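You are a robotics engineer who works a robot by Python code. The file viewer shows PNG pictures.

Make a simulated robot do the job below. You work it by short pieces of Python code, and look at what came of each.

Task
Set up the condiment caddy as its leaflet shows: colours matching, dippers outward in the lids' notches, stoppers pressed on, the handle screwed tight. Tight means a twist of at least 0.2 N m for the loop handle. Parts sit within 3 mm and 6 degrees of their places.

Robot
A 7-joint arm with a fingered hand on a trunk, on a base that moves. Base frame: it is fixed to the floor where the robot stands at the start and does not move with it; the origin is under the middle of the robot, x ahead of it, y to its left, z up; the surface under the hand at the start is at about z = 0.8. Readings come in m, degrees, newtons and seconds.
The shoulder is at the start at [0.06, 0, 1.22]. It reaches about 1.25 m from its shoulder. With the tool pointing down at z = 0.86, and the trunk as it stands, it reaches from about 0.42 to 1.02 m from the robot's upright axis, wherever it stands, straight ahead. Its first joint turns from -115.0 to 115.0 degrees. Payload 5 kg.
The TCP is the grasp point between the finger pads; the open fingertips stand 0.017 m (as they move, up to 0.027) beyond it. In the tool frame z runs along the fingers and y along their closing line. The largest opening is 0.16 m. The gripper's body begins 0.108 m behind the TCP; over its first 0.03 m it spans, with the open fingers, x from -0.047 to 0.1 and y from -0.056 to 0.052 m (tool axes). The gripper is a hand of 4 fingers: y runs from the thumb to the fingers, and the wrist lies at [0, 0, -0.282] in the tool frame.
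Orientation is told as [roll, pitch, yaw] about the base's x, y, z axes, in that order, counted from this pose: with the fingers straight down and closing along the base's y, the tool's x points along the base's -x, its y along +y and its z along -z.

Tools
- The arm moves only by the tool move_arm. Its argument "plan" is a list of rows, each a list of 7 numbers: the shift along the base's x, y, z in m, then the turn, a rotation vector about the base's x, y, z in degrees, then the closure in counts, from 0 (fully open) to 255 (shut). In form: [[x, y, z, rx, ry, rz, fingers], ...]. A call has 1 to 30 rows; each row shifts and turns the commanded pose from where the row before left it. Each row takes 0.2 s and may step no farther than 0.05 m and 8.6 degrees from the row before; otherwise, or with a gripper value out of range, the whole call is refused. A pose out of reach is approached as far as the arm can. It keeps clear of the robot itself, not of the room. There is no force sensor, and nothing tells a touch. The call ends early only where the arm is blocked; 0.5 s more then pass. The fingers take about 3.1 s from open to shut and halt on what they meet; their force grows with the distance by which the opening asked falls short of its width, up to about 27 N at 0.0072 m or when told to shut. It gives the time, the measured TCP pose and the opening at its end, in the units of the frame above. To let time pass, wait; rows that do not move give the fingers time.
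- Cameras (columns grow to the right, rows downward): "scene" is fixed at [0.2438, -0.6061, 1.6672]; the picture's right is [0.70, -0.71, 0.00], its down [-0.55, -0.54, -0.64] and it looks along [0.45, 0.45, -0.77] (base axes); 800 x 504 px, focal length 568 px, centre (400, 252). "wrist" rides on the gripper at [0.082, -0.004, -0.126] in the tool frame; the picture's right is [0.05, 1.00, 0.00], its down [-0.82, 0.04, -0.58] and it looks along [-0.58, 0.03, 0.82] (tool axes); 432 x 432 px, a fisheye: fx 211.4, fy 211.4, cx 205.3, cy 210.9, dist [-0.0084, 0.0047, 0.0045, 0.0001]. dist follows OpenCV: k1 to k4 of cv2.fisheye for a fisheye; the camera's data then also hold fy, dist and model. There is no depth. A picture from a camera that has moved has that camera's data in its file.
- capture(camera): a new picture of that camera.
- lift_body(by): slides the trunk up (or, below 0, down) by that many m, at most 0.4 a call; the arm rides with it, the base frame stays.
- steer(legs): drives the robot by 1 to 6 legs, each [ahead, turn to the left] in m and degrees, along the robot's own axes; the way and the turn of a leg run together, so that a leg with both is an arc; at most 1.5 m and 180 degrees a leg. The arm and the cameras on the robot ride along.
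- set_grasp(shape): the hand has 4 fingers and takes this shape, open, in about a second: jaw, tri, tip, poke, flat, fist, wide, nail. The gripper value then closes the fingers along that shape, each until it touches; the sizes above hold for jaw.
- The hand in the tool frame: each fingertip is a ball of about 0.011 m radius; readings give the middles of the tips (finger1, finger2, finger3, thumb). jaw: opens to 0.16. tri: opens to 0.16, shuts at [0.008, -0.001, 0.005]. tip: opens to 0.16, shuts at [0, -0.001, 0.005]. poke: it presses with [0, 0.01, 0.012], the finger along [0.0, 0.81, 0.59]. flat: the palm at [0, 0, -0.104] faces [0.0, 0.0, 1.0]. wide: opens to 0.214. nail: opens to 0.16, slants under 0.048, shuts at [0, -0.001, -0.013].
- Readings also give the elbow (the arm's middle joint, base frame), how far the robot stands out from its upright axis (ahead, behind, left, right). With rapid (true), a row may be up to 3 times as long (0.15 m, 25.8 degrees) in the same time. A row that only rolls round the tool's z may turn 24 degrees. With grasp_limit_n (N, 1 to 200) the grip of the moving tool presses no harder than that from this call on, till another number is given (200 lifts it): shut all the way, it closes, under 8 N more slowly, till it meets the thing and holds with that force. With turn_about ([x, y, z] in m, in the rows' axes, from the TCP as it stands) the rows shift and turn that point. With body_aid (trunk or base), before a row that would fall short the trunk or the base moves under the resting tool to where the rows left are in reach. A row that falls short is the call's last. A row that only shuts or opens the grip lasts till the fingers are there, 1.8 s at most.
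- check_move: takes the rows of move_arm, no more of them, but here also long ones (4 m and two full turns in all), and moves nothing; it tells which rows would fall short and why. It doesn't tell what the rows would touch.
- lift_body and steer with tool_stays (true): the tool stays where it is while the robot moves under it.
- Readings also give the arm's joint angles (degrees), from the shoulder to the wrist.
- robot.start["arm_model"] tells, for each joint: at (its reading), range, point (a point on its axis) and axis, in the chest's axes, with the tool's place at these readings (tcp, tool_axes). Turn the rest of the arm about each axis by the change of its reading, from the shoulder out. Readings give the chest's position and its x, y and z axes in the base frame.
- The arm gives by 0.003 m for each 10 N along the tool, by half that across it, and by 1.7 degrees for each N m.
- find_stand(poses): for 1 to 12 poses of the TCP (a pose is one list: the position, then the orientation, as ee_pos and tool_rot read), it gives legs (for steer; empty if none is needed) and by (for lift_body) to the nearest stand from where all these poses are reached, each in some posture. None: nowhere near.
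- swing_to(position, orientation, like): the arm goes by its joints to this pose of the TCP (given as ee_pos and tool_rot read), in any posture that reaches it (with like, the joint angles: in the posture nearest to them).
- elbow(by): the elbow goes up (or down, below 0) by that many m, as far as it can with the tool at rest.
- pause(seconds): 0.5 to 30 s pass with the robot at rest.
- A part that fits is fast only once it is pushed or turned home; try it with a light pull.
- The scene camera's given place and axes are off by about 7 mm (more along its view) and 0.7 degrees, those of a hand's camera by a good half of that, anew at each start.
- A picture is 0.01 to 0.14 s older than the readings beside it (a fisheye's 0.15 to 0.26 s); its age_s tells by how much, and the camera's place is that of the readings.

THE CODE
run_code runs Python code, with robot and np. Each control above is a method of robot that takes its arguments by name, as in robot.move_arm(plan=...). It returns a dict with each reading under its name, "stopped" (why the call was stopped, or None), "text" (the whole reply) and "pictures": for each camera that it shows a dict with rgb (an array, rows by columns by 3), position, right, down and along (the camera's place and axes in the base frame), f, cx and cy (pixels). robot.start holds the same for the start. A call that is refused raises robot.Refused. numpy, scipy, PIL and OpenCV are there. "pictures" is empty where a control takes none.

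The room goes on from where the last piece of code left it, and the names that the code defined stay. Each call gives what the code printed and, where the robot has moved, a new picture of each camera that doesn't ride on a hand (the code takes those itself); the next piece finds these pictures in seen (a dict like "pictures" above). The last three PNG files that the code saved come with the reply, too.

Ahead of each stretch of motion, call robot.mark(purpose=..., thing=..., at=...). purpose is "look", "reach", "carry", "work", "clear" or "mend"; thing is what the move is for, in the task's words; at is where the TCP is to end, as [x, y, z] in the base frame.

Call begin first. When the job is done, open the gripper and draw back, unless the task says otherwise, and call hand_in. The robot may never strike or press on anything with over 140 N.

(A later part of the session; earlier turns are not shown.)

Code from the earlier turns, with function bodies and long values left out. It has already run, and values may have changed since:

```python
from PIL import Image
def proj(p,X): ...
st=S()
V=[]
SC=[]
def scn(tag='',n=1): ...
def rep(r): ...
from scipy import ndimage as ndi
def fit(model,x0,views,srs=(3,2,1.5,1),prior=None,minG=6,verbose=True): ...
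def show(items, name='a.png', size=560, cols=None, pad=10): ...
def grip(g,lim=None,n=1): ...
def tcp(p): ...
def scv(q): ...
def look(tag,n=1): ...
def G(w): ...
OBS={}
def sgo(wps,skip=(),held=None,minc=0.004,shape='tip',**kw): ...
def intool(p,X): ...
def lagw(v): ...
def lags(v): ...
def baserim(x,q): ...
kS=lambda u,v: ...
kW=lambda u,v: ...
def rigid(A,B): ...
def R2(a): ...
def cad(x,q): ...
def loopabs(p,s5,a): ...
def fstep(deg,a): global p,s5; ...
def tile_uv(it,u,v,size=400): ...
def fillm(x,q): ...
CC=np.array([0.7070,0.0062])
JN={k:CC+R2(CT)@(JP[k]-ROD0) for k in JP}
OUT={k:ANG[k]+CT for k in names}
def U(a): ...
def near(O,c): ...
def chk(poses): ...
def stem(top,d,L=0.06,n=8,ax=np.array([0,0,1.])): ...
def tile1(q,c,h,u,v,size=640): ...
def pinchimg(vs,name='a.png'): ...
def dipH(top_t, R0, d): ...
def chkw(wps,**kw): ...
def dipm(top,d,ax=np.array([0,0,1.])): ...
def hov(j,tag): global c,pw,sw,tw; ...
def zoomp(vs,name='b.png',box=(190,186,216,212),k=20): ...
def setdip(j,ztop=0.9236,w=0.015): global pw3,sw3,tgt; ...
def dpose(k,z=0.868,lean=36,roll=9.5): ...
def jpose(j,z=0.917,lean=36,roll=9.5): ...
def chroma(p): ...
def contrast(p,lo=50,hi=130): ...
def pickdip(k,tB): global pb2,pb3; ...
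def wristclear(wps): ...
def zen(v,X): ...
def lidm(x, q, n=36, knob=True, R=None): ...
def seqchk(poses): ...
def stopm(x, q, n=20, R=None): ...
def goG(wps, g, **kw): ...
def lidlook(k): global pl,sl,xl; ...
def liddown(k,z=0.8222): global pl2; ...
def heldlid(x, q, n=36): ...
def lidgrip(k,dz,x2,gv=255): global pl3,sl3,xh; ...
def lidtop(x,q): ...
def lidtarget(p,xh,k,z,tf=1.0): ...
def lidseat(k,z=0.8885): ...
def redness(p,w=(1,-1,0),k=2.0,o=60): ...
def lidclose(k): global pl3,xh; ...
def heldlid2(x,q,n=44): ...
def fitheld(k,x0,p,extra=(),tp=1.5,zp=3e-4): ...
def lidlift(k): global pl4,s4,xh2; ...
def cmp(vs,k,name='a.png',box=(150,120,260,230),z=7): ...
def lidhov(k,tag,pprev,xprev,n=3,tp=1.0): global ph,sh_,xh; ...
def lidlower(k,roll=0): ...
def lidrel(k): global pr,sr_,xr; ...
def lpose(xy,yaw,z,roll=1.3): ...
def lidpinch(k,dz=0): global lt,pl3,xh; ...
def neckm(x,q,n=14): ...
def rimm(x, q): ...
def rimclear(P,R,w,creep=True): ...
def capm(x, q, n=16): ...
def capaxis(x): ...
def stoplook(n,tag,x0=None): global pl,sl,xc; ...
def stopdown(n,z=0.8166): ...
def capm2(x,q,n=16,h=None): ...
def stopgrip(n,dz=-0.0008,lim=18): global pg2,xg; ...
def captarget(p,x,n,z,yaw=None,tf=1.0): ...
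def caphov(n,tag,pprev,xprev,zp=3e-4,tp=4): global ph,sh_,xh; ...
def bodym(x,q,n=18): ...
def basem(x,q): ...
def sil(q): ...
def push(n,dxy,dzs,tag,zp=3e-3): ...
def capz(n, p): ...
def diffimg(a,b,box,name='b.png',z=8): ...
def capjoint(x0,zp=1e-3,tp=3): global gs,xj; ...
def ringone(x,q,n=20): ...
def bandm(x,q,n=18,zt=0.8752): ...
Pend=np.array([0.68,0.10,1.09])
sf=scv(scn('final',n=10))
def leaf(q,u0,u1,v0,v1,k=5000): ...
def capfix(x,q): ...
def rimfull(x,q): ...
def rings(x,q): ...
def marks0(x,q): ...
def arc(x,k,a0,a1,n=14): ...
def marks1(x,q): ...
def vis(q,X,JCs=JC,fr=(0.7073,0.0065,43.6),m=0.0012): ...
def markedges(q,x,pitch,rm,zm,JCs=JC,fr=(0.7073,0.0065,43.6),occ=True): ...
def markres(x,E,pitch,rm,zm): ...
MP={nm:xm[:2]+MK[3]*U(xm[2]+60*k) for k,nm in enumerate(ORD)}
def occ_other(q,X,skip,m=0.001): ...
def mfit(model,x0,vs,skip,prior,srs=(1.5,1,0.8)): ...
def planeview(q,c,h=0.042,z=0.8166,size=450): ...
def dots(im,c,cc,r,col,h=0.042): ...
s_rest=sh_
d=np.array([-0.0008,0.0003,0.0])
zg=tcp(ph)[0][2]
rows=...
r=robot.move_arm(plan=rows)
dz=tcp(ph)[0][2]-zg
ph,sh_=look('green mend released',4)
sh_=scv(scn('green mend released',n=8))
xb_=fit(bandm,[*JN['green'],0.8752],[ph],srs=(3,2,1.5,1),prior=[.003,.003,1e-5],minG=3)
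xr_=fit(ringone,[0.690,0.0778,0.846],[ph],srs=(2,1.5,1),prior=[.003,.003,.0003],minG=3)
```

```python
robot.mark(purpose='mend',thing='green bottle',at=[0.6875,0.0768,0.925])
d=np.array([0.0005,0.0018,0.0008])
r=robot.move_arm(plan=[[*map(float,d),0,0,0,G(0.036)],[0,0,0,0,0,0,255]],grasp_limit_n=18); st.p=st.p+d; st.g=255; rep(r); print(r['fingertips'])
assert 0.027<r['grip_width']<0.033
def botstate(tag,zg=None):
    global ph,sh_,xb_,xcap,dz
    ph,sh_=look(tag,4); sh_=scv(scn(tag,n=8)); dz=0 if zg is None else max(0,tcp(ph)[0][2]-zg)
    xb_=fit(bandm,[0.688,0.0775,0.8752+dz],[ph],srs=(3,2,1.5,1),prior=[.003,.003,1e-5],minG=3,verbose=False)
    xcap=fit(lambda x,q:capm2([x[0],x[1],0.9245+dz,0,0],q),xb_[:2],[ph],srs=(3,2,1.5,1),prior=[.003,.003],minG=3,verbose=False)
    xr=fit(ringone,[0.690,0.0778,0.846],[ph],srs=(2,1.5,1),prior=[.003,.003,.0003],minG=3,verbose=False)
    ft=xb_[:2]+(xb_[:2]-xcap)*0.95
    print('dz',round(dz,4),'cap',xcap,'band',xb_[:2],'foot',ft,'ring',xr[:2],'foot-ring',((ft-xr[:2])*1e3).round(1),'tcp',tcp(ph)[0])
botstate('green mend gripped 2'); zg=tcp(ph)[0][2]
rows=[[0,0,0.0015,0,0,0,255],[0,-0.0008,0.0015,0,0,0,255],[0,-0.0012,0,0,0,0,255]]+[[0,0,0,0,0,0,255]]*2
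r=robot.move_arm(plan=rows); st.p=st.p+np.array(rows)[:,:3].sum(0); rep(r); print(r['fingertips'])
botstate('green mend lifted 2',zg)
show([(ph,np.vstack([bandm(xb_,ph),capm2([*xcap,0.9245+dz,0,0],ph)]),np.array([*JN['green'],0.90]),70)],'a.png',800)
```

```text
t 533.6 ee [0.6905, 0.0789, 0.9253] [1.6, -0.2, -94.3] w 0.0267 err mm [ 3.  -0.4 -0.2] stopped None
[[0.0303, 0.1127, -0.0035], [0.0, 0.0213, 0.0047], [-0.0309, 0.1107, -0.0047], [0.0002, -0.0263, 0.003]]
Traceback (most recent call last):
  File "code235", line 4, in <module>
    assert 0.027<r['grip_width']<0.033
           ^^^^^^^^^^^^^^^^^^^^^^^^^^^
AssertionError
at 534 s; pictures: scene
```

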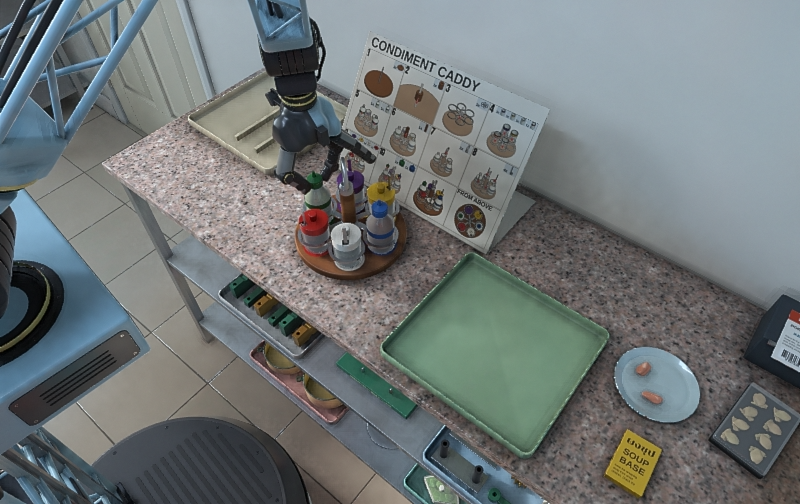

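```python
def botstate(tag,zg=None):
    global ph,sh_,xb_,xcap,dz
    ph,sh_=look(tag,4); sh_=scv(scn(tag,n=8)); dz=0 if zg is None else max(0,tcp(ph)[0][2]-zg)
    xb_=fit(bandm,[0.688,0.0775,0.8752+dz],[ph],srs=(3,2,1.5,1),prior=[.003,.003,1e-5],minG=3,verbose=False)
    xcap=fit(lambda x,q:capm2([x[0],x[1],0.9245+dz,0,0],q),xb_[:2],[ph],srs=(3,2,1.5,1),prior=[.003,.003],minG=3,verbose=False)
    xr=fit(ringone,[0.690,0.0778,0.846],[ph],srs=(2,1.5,1),prior=[.003,.003,.0003],minG=3,verbose=False)
    ft=xb_[:2]+(xb_[:2]-xcap)*0.95
    print('dz',round(dz,4),'cap',xcap,'band',xb_[:2],'foot',ft,'ring',xr[:2],'foot-ring',((ft-xr[:2])*1e3).round(1),'tcp',tcp(ph)[0],'cap in tool',intool(ph,np.array([*xcap,0.9245+dz])))
    show([(ph,np.vstack([bandm(xb_,ph),capm2([*xcap,0.9245+dz,0,0],ph)]),np.array([*JN['green'],0.90]),70),(sh_,bandm(xb_,sh_)[:1],np.array([*JN['green'],0.90]),35)],'a.png',700)
botstate('green mend gripped 2'); zg=tcp(ph)[0][2]
```

```text
loc n 767 med 0.1 vs reading mm [-0.1 -0.1 -1.2] [-0.06 -0.04  0.09] tcp [0.6905 0.0776 0.9236] vs cmd [ 3.  -1.7 -1.9] [-0.13  0.34 -0.15]
dz 0 cap [0.6888 0.0799] band [0.6888 0.0789] foot [0.6888 0.078 ] ring [0.6902 0.078 ] foot-ring [-1.5 -0. ] tcp [0.6905 0.0776 0.9236] cap in tool [ 0.0021 -0.0019 -0.001 ]
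at 534 s; pictures: a.png
```

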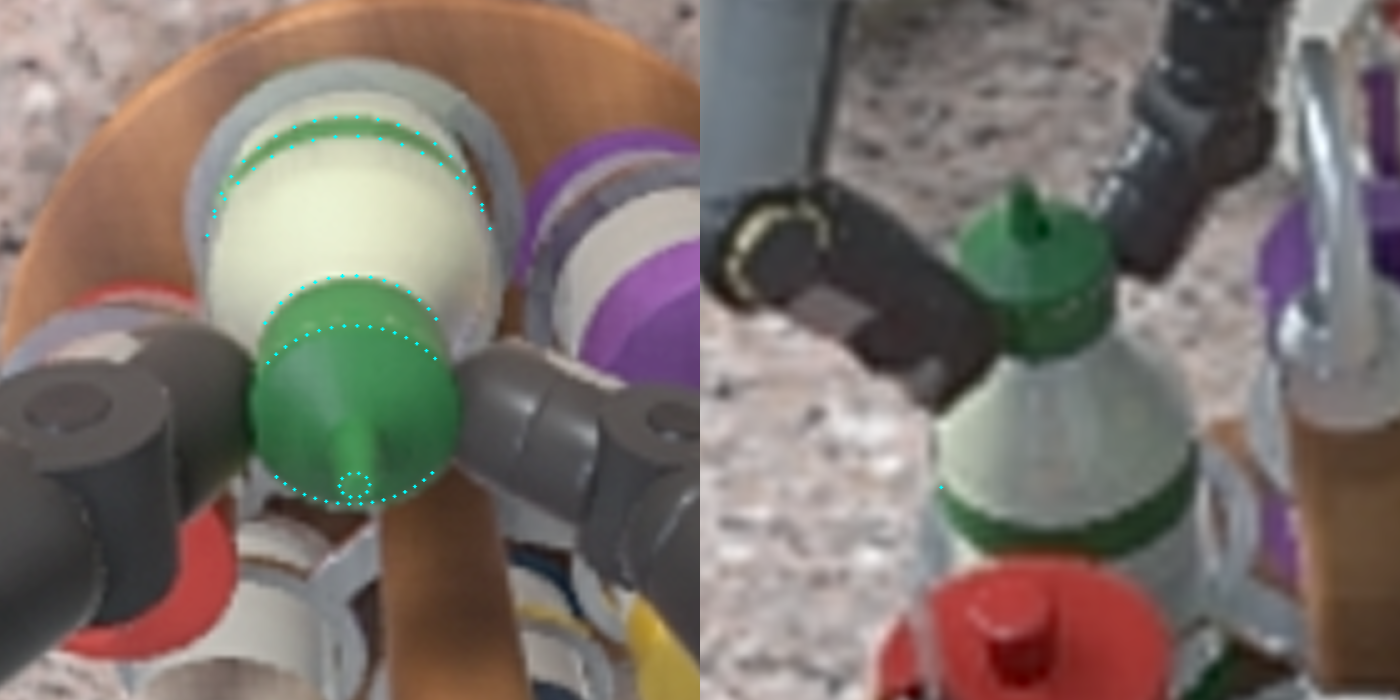

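```python
rows=[[0,0,0.0015,0,0,0,255],[-0.0004,-0.0010,0.0015,0,0,0,255],[-0.0004,-0.0012,0,0,0,0,255]]+[[0,0,0,0,0,0,255]]*2
r=robot.move_arm(plan=rows); st.p=st.p+np.array(rows)[:,:3].sum(0); rep(r); print(r['fingertips'])
botstate('green mend lifted 2',zg)
```

```text
t 534.9 ee [0.6893, 0.0762, 0.9269] [1.7, -0.2, -94.3] w 0.0267 err mm [ 2.6 -0.9 -1.6] stopped None
[[0.0299, 0.0956, 0.0036], [0.0, 0.0213, 0.0047], [-0.0299, 0.1002, 0.0031], [0.0002, -0.0263, 0.003]]
loc n 785 med 0.1 vs reading mm [-0.8 -0.3 -0.6] [-0.07 -0.04  0.09] tcp [0.689  0.0757 0.9262] vs cmd [ 2.3 -1.4 -2.3] [-0.15  0.27 -0.13]
dz 0.0027 cap [0.6877 0.078 ] band [0.6877 0.0775] foot [0.6878 0.077 ] ring [0.69   0.0778] foot-ring [-2.2 -0.8] tcp [0.689  0.0757 0.9262] cap in tool [ 0.0022 -0.0015 -0.001 ]
at 535 s; pictures: scene, a.png
```

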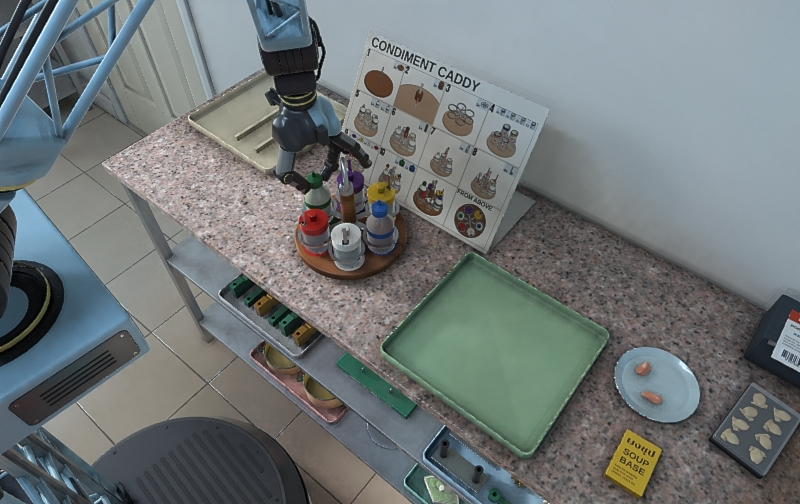

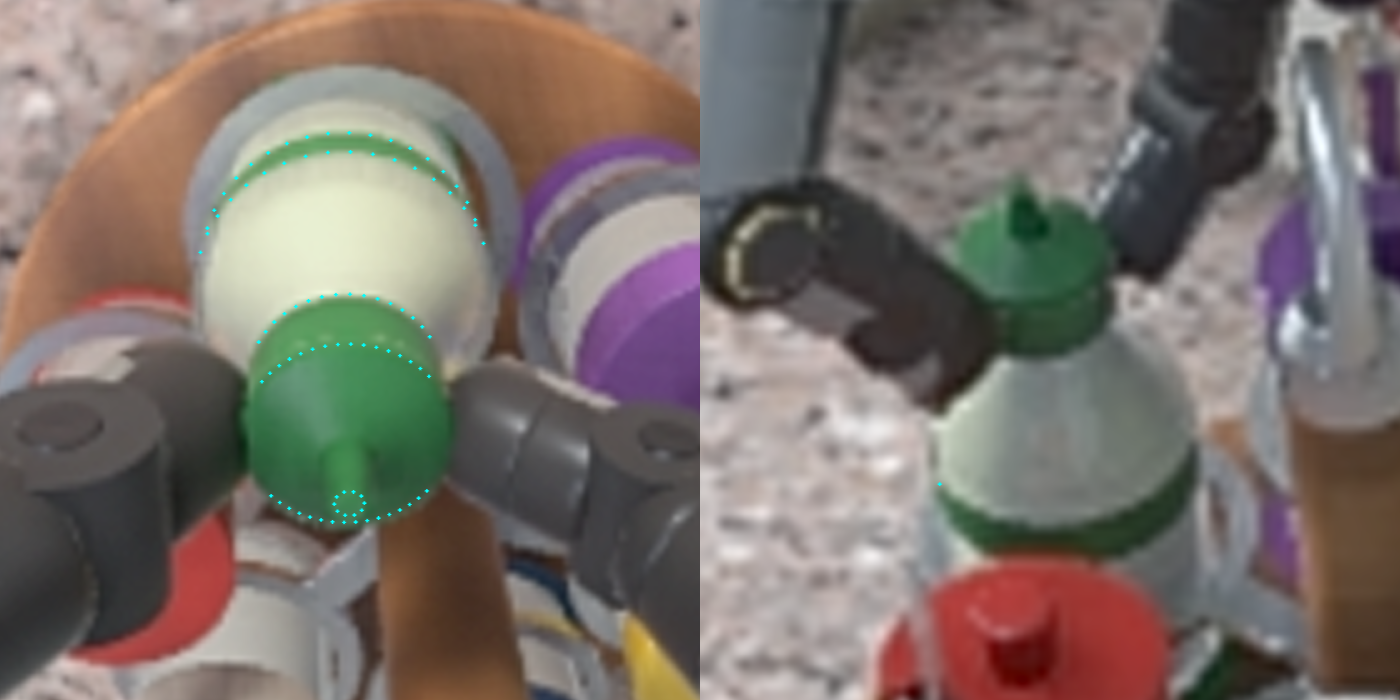

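```python
rows=[[0.0001,-0.0008,-0.0005,0,0,0,255],[0,-0.0003,-0.0007,0,0,0,255],[0,-0.0002,-0.0007,0,0,0,255],[0,0,-0.0007,0,0,0,255],[0,0,-0.0007,0,0,0,255],[0,0,-0.0007,0,0,0,255]]+[[0,0,0,0,0,0,255]]*2
r=robot.move_arm(plan=rows); st.p=st.p+np.array(rows)[:,:3].sum(0); rep(r); print(r['fingertips'])
botstate('green mend set 2',zg)
```

```text
t 536.6 ee [0.6894, 0.0746, 0.9235] [1.7, -0.2, -94.3] w 0.0267 err mm [ 2.6 -1.2 -1. ] stopped None
[[0.0302, 0.0953, 0.0049], [0.0, 0.0213, 0.0047], [-0.0298, 0.0993, 0.0027], [0.0002, -0.0263, 0.003]]
loc n 764 med 0.1 vs reading mm [-0.5  0.9 -0.4] [ 0.   -0.07  0.05] tcp [0.6893 0.0749 0.9231] vs cmd [ 2.5 -0.9 -1.4] [-0.12  0.29 -0.17]
dz 0 cap [0.6879 0.0774] band [0.6881 0.0772] foot [0.6882 0.0769] ring [0.69   0.0778] foot-ring [-1.8 -0.9] tcp [0.6893 0.0749 0.9231] cap in tool [ 0.0024 -0.0015 -0.0014]
at 537 s; pictures: scene, a.png
```

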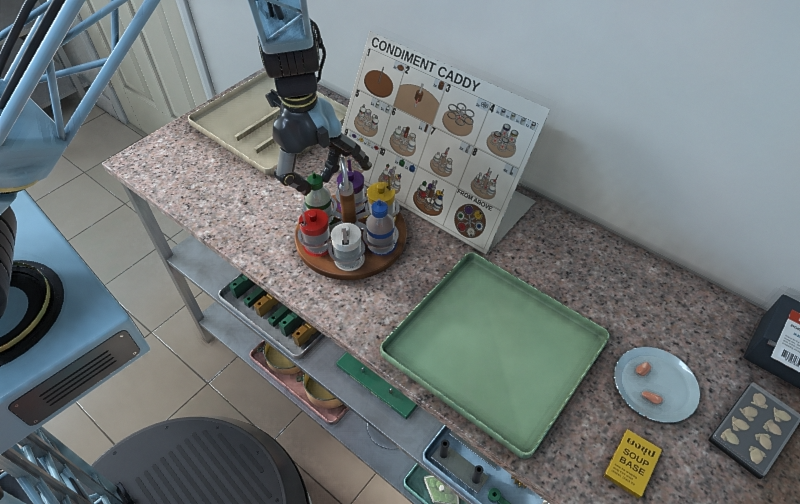

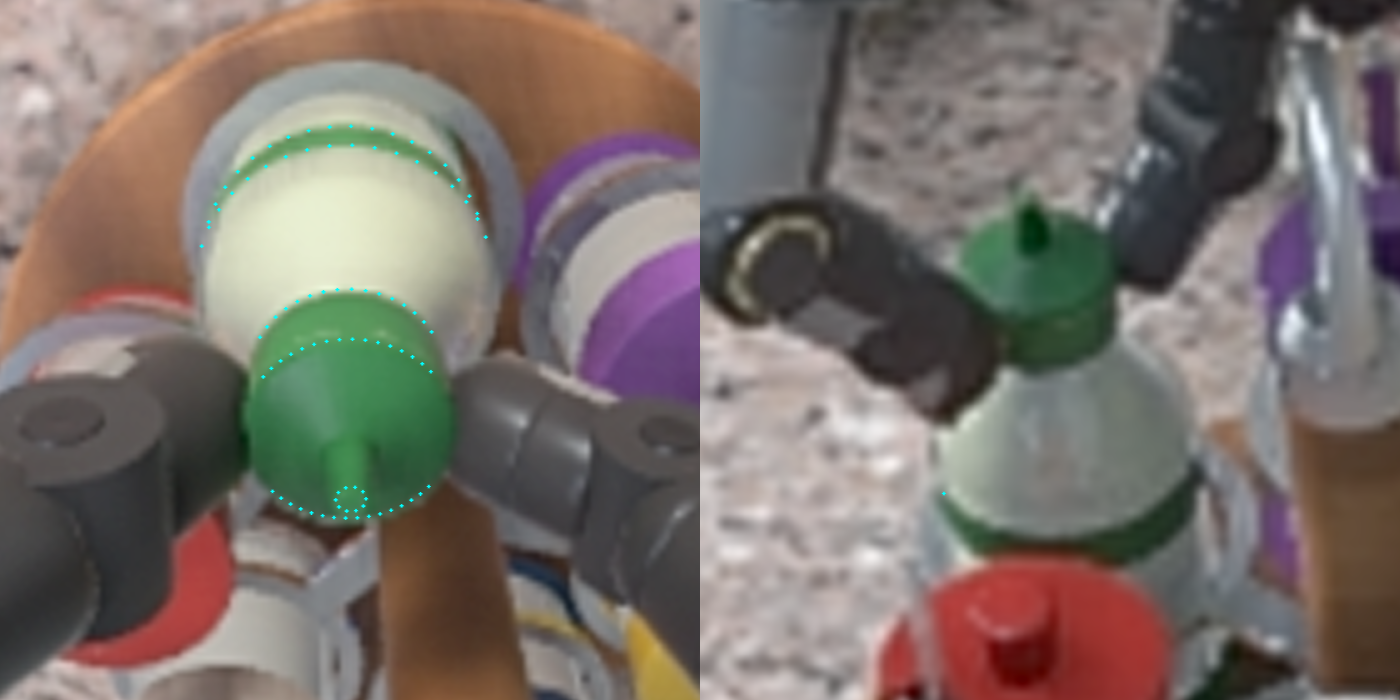

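```python
robot.mark(purpose='clear',thing='green bottle',at=[float(x) for x in Pend])
grip(G(0.04),n=2)
botstate('green mend released 2'); print('off mark',(xb_[:2]-MP['green'])*1e3)
```

```text
t 538.3 ee [0.6893, 0.0742, 0.9236] [1.7, -0.2, -94.3] w 0.0423 err mm [ 2.5 -1.6 -0.9] stopped None
[[0.0301, 0.1238, -0.014], [-0.0004, 0.0314, 0.0057], [-0.0304, 0.1236, -0.0132], [-0.0008, -0.0327, 0.004]]
loc n 783 med 0.1 vs reading mm [-0.6  1.  -0.3] [-0.02 -0.09  0.07] tcp [0.689  0.0746 0.9233] vs cmd [ 2.2 -1.2 -1.2] [-0.14  0.27 -0.14]
dz 0 cap [0.6887 0.0775] band [0.6881 0.0776] foot [0.6875 0.0777] ring [0.6899 0.0779] foot-ring [-2.4 -0.2] tcp [0.689  0.0746 0.9233] cap in tool [ 0.0028 -0.0004 -0.0013]
off mark [1.8948 0.9893]
at 538 s; pictures: scene, a.png
```

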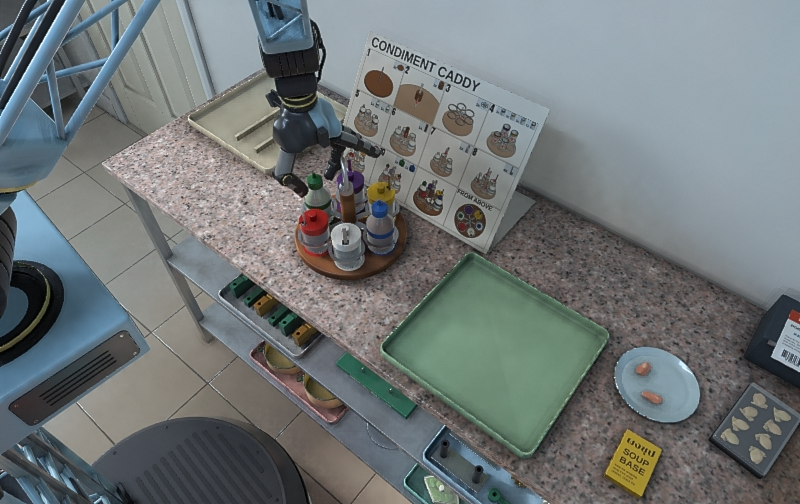

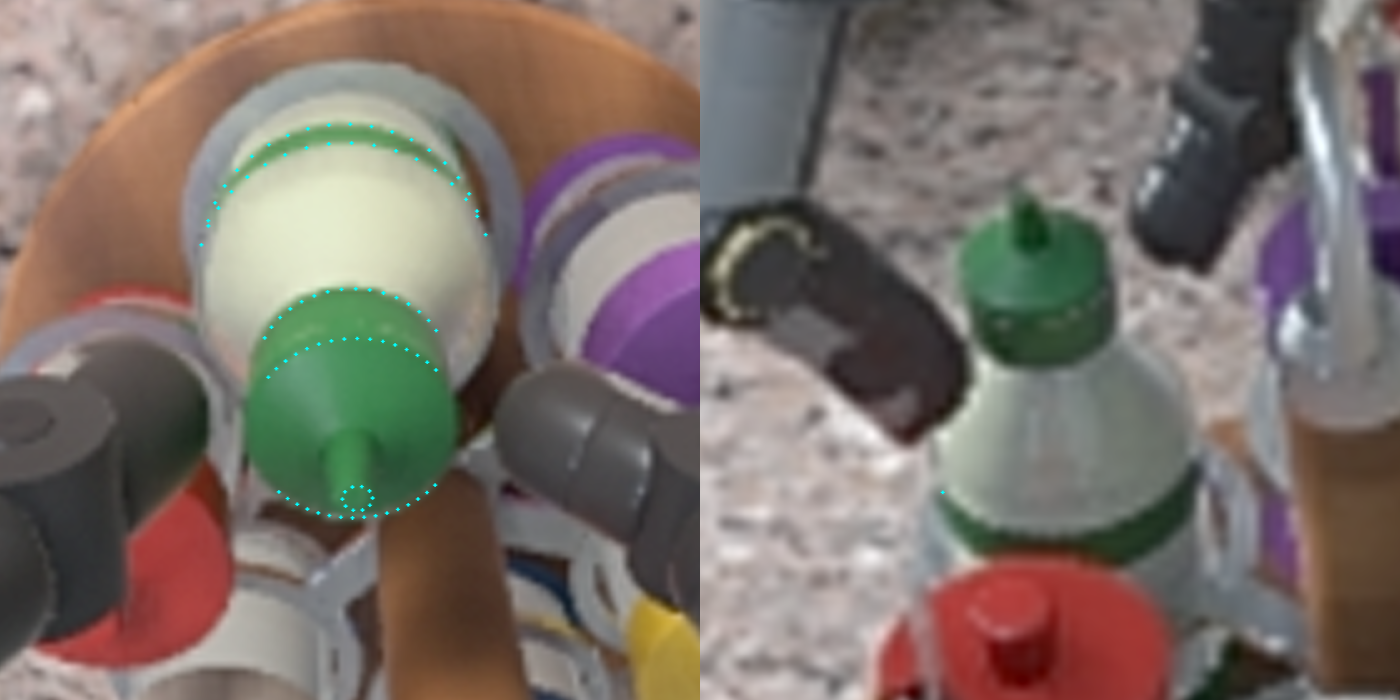

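```python
items=[]
for i in (206,207,208,212,214,215):
    q=V[i]; x=fit(bandm,[0.7257,-0.0647,0.8752],[q],srs=(2,1.5,1),prior=[.003,.003,1e-5],minG=3,verbose=False)
    xr=fit(ringone,[0.7244,-0.0644,0.846],[q],srs=(2,1.5,1),prior=[.003,.003,.0003],minG=3,verbose=False)
    print(q['tag'],x[:2],'ring',xr[:2],'rel',((x[:2]-xr[:2])*1e3).round(1))
    if i in(206,215): items.append((q,np.vstack([bandm(x,q),ringone(xr,q)]),np.array([0.7257,-0.0647,0.875]),50))
for tag in ('purple lid released','blue stopper over neck','blue push 4','blue released','final','green mend released 2'):
    q=scv([s for s in SC if s['tag']==tag][-1]); x=fit(bandm,[0.7257,-0.0647,0.8755],[q],srs=(1.5,1,0.8),prior=[.003,.003,1e-5],minG=3,verbose=False); print('scene',tag,x[:2])
print('mark',MP['blue'])
show(items,'a.png',700)
```

```text
blue stopper over neck [ 0.7262 -0.065 ] ring [ 0.7245 -0.0648] rel [ 1.7 -0.2]
blue stopper near [ 0.7262 -0.065 ] ring [ 0.7245 -0.0648] rel [ 1.7 -0.2]
blue on neck [ 0.7255 -0.0645] ring [ 0.7243 -0.0647] rel [1.2 0.3]
blue push 4 [ 0.7261 -0.0646] ring [ 0.7246 -0.0646] rel [ 1.5 -0.1]
blue set down [ 0.7253 -0.0649] ring [ 0.7238 -0.065 ] rel [1.5 0.1]
blue released [ 0.7252 -0.0649] ring [ 0.7241 -0.0649] rel [1.1 0.1]
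scene purple lid released [ 0.7265 -0.0643]
scene blue stopper over neck [ 0.7265 -0.0643]
scene blue push 4 [ 0.7264 -0.0643]
scene blue released [ 0.7253 -0.0644]
scene final [ 0.7252 -0.0643]
scene green mend released 2 [ 0.7252 -0.0643]
mark [ 0.7273 -0.0638]
at 538 s; pictures: a.png
```

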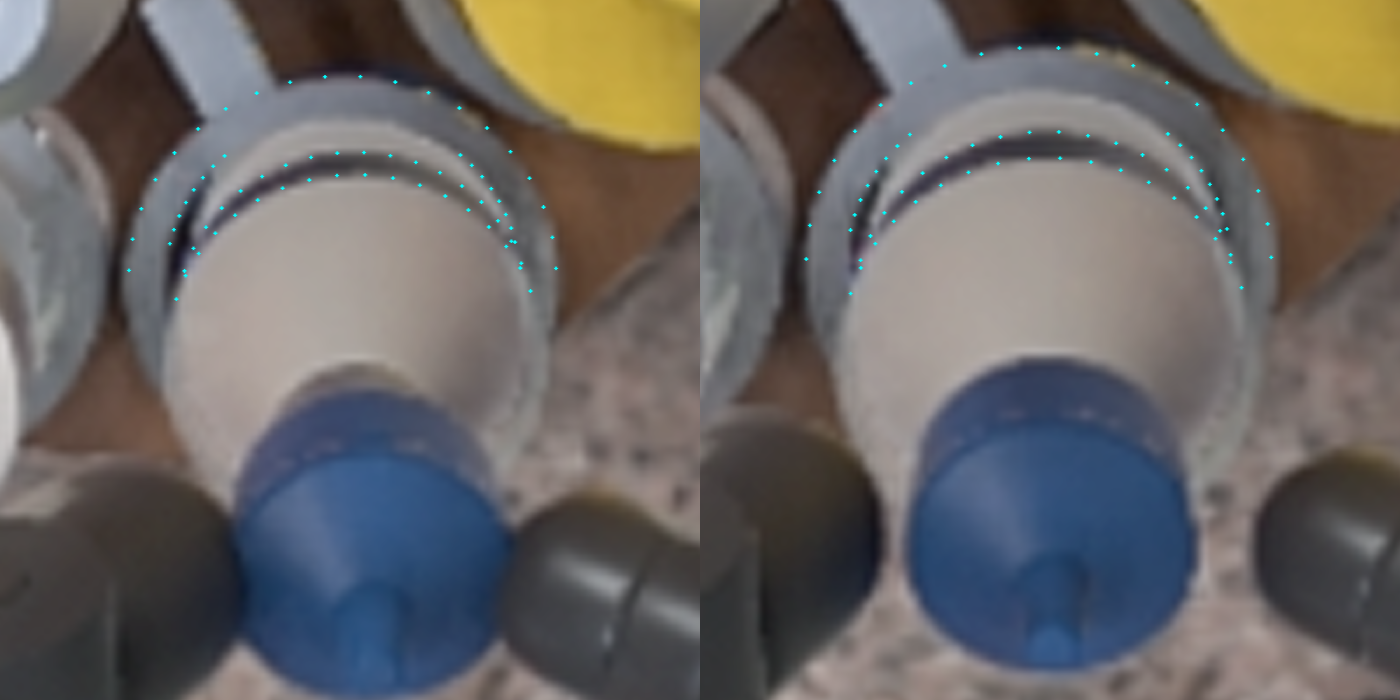

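```python
def colsig(nm,im):
    im=im.astype(np.float32); r,g,b=im[...,0],im[...,1],im[...,2]; s=r+g+b+30
    return {'blue':(b-r)/s,'purple':(b-g)/s,'red':(r-g)/s-0*b,'green':(g-0.5*(r+b))/s,'yellow':(g-b)/s}[nm]
def crescent(q,nm,a,hw=10):
    c=MP[nm]; rr=np.arange(0.019,0.036,0.0001); aa=np.arange(a-hw,a+hw+.1,2)
    X=np.array([[*(c+r*U(t)),0.8166] for t in aa for r in rr]); p=proj(q,X)
    I=np.stack([ndi.map_coordinates(q['rgb'][...,k].astype(float),[p[:,1],p[:,0]],order=3) for k in range(3)],-1).reshape(len(aa),len(rr),3).mean(0)
    return rr,I
import itertools
rowsP=[]
for nm,i,a in (('blue',193,340),('blue',193,355),('blue',191,345),('blue',165,260),('blue',165,230),('blue',165,290),('blue',176,215),('purple',227,100),('purple',227,130),('purple',227,160),('purple',201,90),('purple',186,215),('purple',193,330),('purple',193,0)):
    rr,I=crescent(V[i],nm,a,6); s=colsig(nm,I); m=(rr>0.023)&(rr<0.031); k=np.where(m)[0][s[m].argmax()]
    def half(dirn):
        seg=s[k::dirn][:35]; lo=seg.min(); j=np.argmax(seg<(s[k]+lo)/2); return rr[k]+dirn*j*0.0001
    print(nm,i,a,'in',round(half(-1)*1e3,1),'out',round(half(1)*1e3,1),'width',round((half(1)-half(-1))*1e3,1),'peak',s[k].round(2))
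    rowsP.append(np.repeat(np.repeat((255*(np.clip(I,0,255)/255)**0.7)[None].astype(np.uint8),40,0),6,1))
Image.fromarray(np.vstack(rowsP)).save('a.png')
```

```text
blue 193 340 in 25.4 out 28.8 width 3.4 peak 0.27
blue 193 355 in 24.8 out 28.5 width 3.7 peak 0.32
blue 191 345 in 25.3 out 28.7 width 3.4 peak 0.3
blue 165 260 in 26.8 out 30.6 width 3.8 peak 0.18
blue 165 230 in 25.8 out 30.0 width 4.2 peak 0.21
blue 165 290 in 26.4 out 30.2 width 3.8 peak 0.11
blue 176 215 in 26.9 out 30.3 width 3.4 peak 0.23
purple 227 100 in 24.4 out 28.8 width 4.4 peak 0.23
purple 227 130 in 24.0 out 28.6 width 4.6 peak 0.24
purple 227 160 in 24.1 out 28.3 width 4.2 peak 0.24
purple 201 90 in 25.7 out 29.1 width 3.4 peak 0.18
purple 186 215 in 24.8 out 29.1 width 4.3 peak 0.22
purple 193 330 in 28.0 out 31.1 width 3.1 peak 0.11
purple 193 0 in 27.2 out 30.4 width 3.2 peak 0.09
at 538 s; pictures: a.png
```

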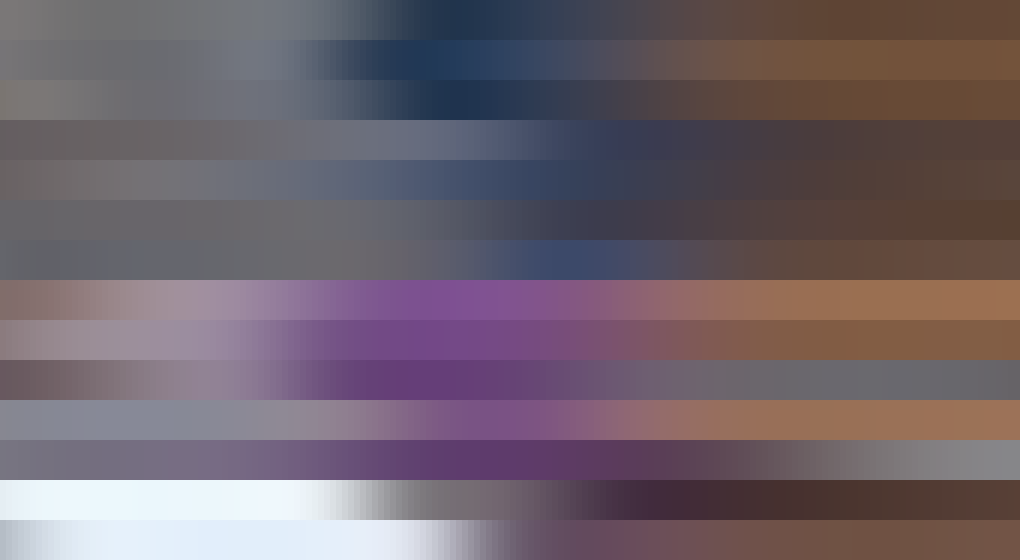

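```python
OBS['cap green']=[(0.6881,0.0773,0.015,0.927),(0.6881,0.0773,0.0035,0.941)]
Pend=np.array([0.66,0.12,1.10])
robot.mark(purpose='clear',thing='condiment caddy',at=[float(x) for x in Pend])
wps=[(st.p+[0,0.002,0.035],st.R,None,0.02),(np.array([0.68,0.092,1.03]),st.R,G(0.05)),(Pend,st.R,G(0.12))]
sgo(wps,skip=('cap green','greenbot'))
sf_old=sf
pf,sf=look('final 2',4); sf=scv(scn('final 2',n=10))
x=fit(bandm,[0.6881,0.0773,0.8755],[pf,sf],srs=(1.5,1),prior=[.002,.002,1e-4],minG=3,verbose=False); print('green',x,((x[:2]-MP['green'])*1e3).round(1))
for k in ('yellow','purple','red','white'):
    x=fit(heldlid,[*JN[k],0.890,OUT[k],0,0],[pf,sf],srs=(1.5,1),prior=[.002,.002,.001,4,2,2],minG=4,verbose=False)
    print(k,'lid vs mark',((x[:2]-MP[k])*1e3).round(1),'notch vs outward',round((x[3]-(OUT[k]+1.0)+180)%360-180,1),'tilt',x[4:].round(1))
c=np.array([*CC,0.88])
show([(pf,np.array([[*CC,0.8,1,0,0]]),c,75),(sf,np.array([[*CC,0.8,1,0,0]]),c+[0,0,0.01],68)],'a.png',900)
diffimg(sf_old,sf,(290,150,410,285),z=5)
```

```text
min clearance (np.float64(0.0114), 'spare-loop', array([0.687, 0.076, 0.927]))
t 540.8 ee [0.663, 0.1197, 1.0973] [1.7, -0.2, -94.3] w 0.1142 err mm [ 3.  -0.3 -2.7] stopped None
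loc n 1318 med 0.09 vs reading mm [0.1 0.3 1. ] [-0.04 -0.1   0.07] tcp [0.6632 0.1198 1.0985] vs cmd [ 3.2 -0.2 -1.5] [-0.11  0.21 -0.15]
green [0.6884 0.0777 0.8755] [2.2 1.1]
yellow lid vs mark [ 0.3 -1. ] notch vs outward -0.0 tilt [-1.7 -1.8]
purple lid vs mark [ 2.  -1.4] notch vs outward 0.7 tilt [-1.6 -1.4]
red lid vs mark [1.3 2.3] notch vs outward -1.3 tilt [-0.6 -1.9]
white lid vs mark [-0.5  1.3] notch vs outward 0.8 tilt [-0.4  1. ]
at 541 s; pictures: scene, a.png, b.png
```

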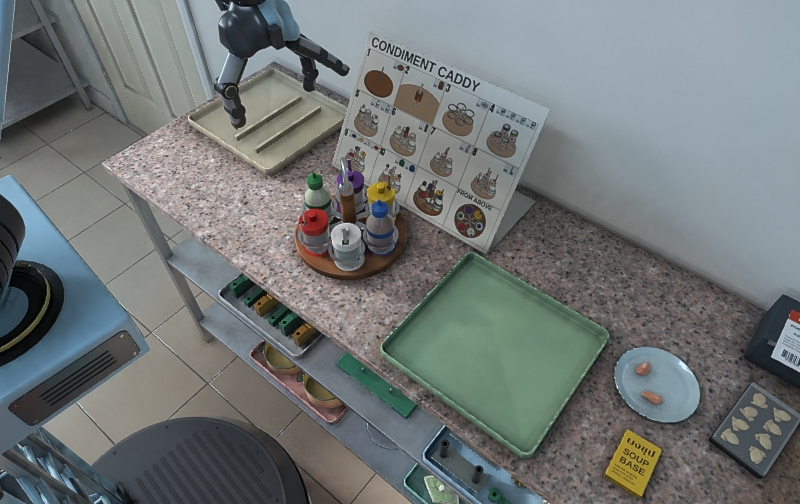

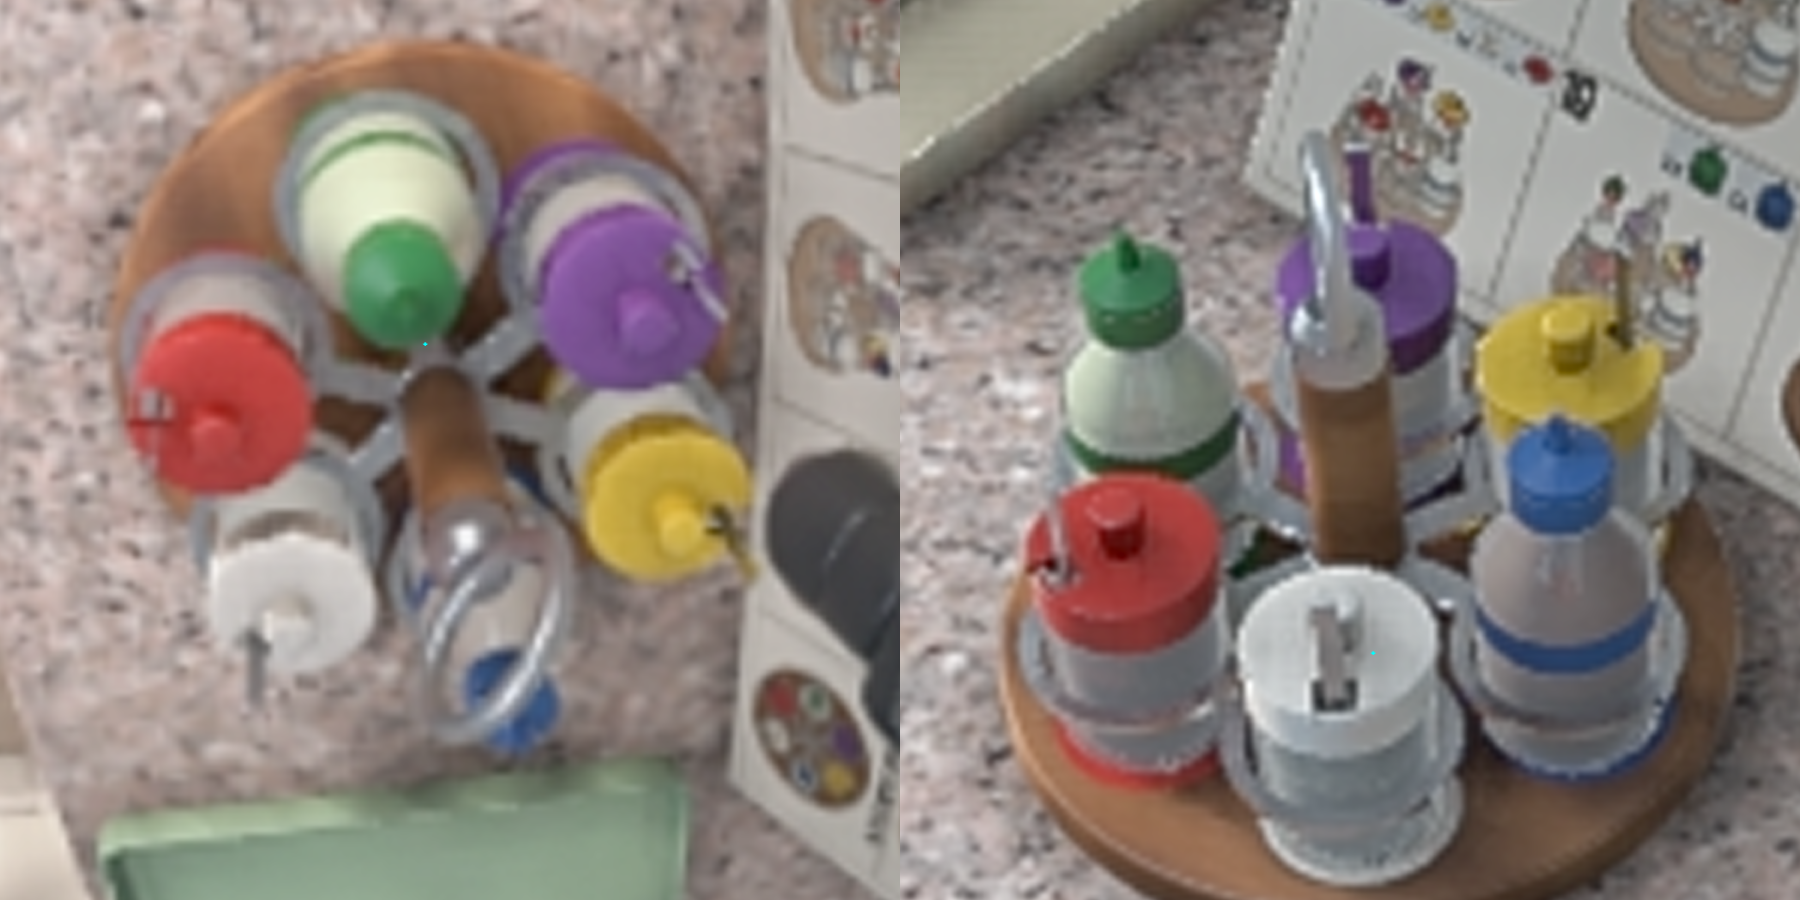

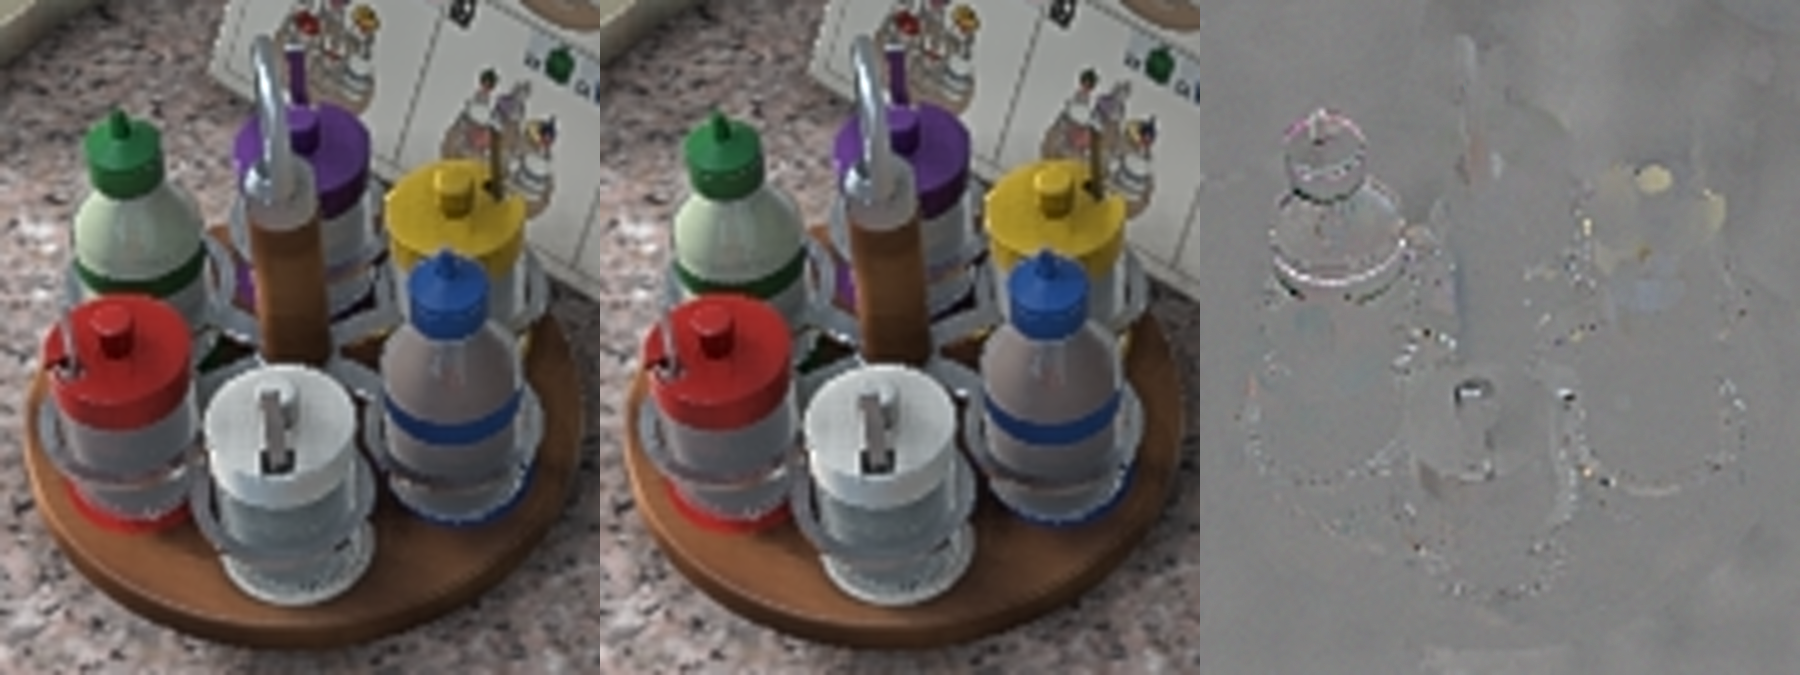

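Request:
hand_in()

```text
Handed in.
```

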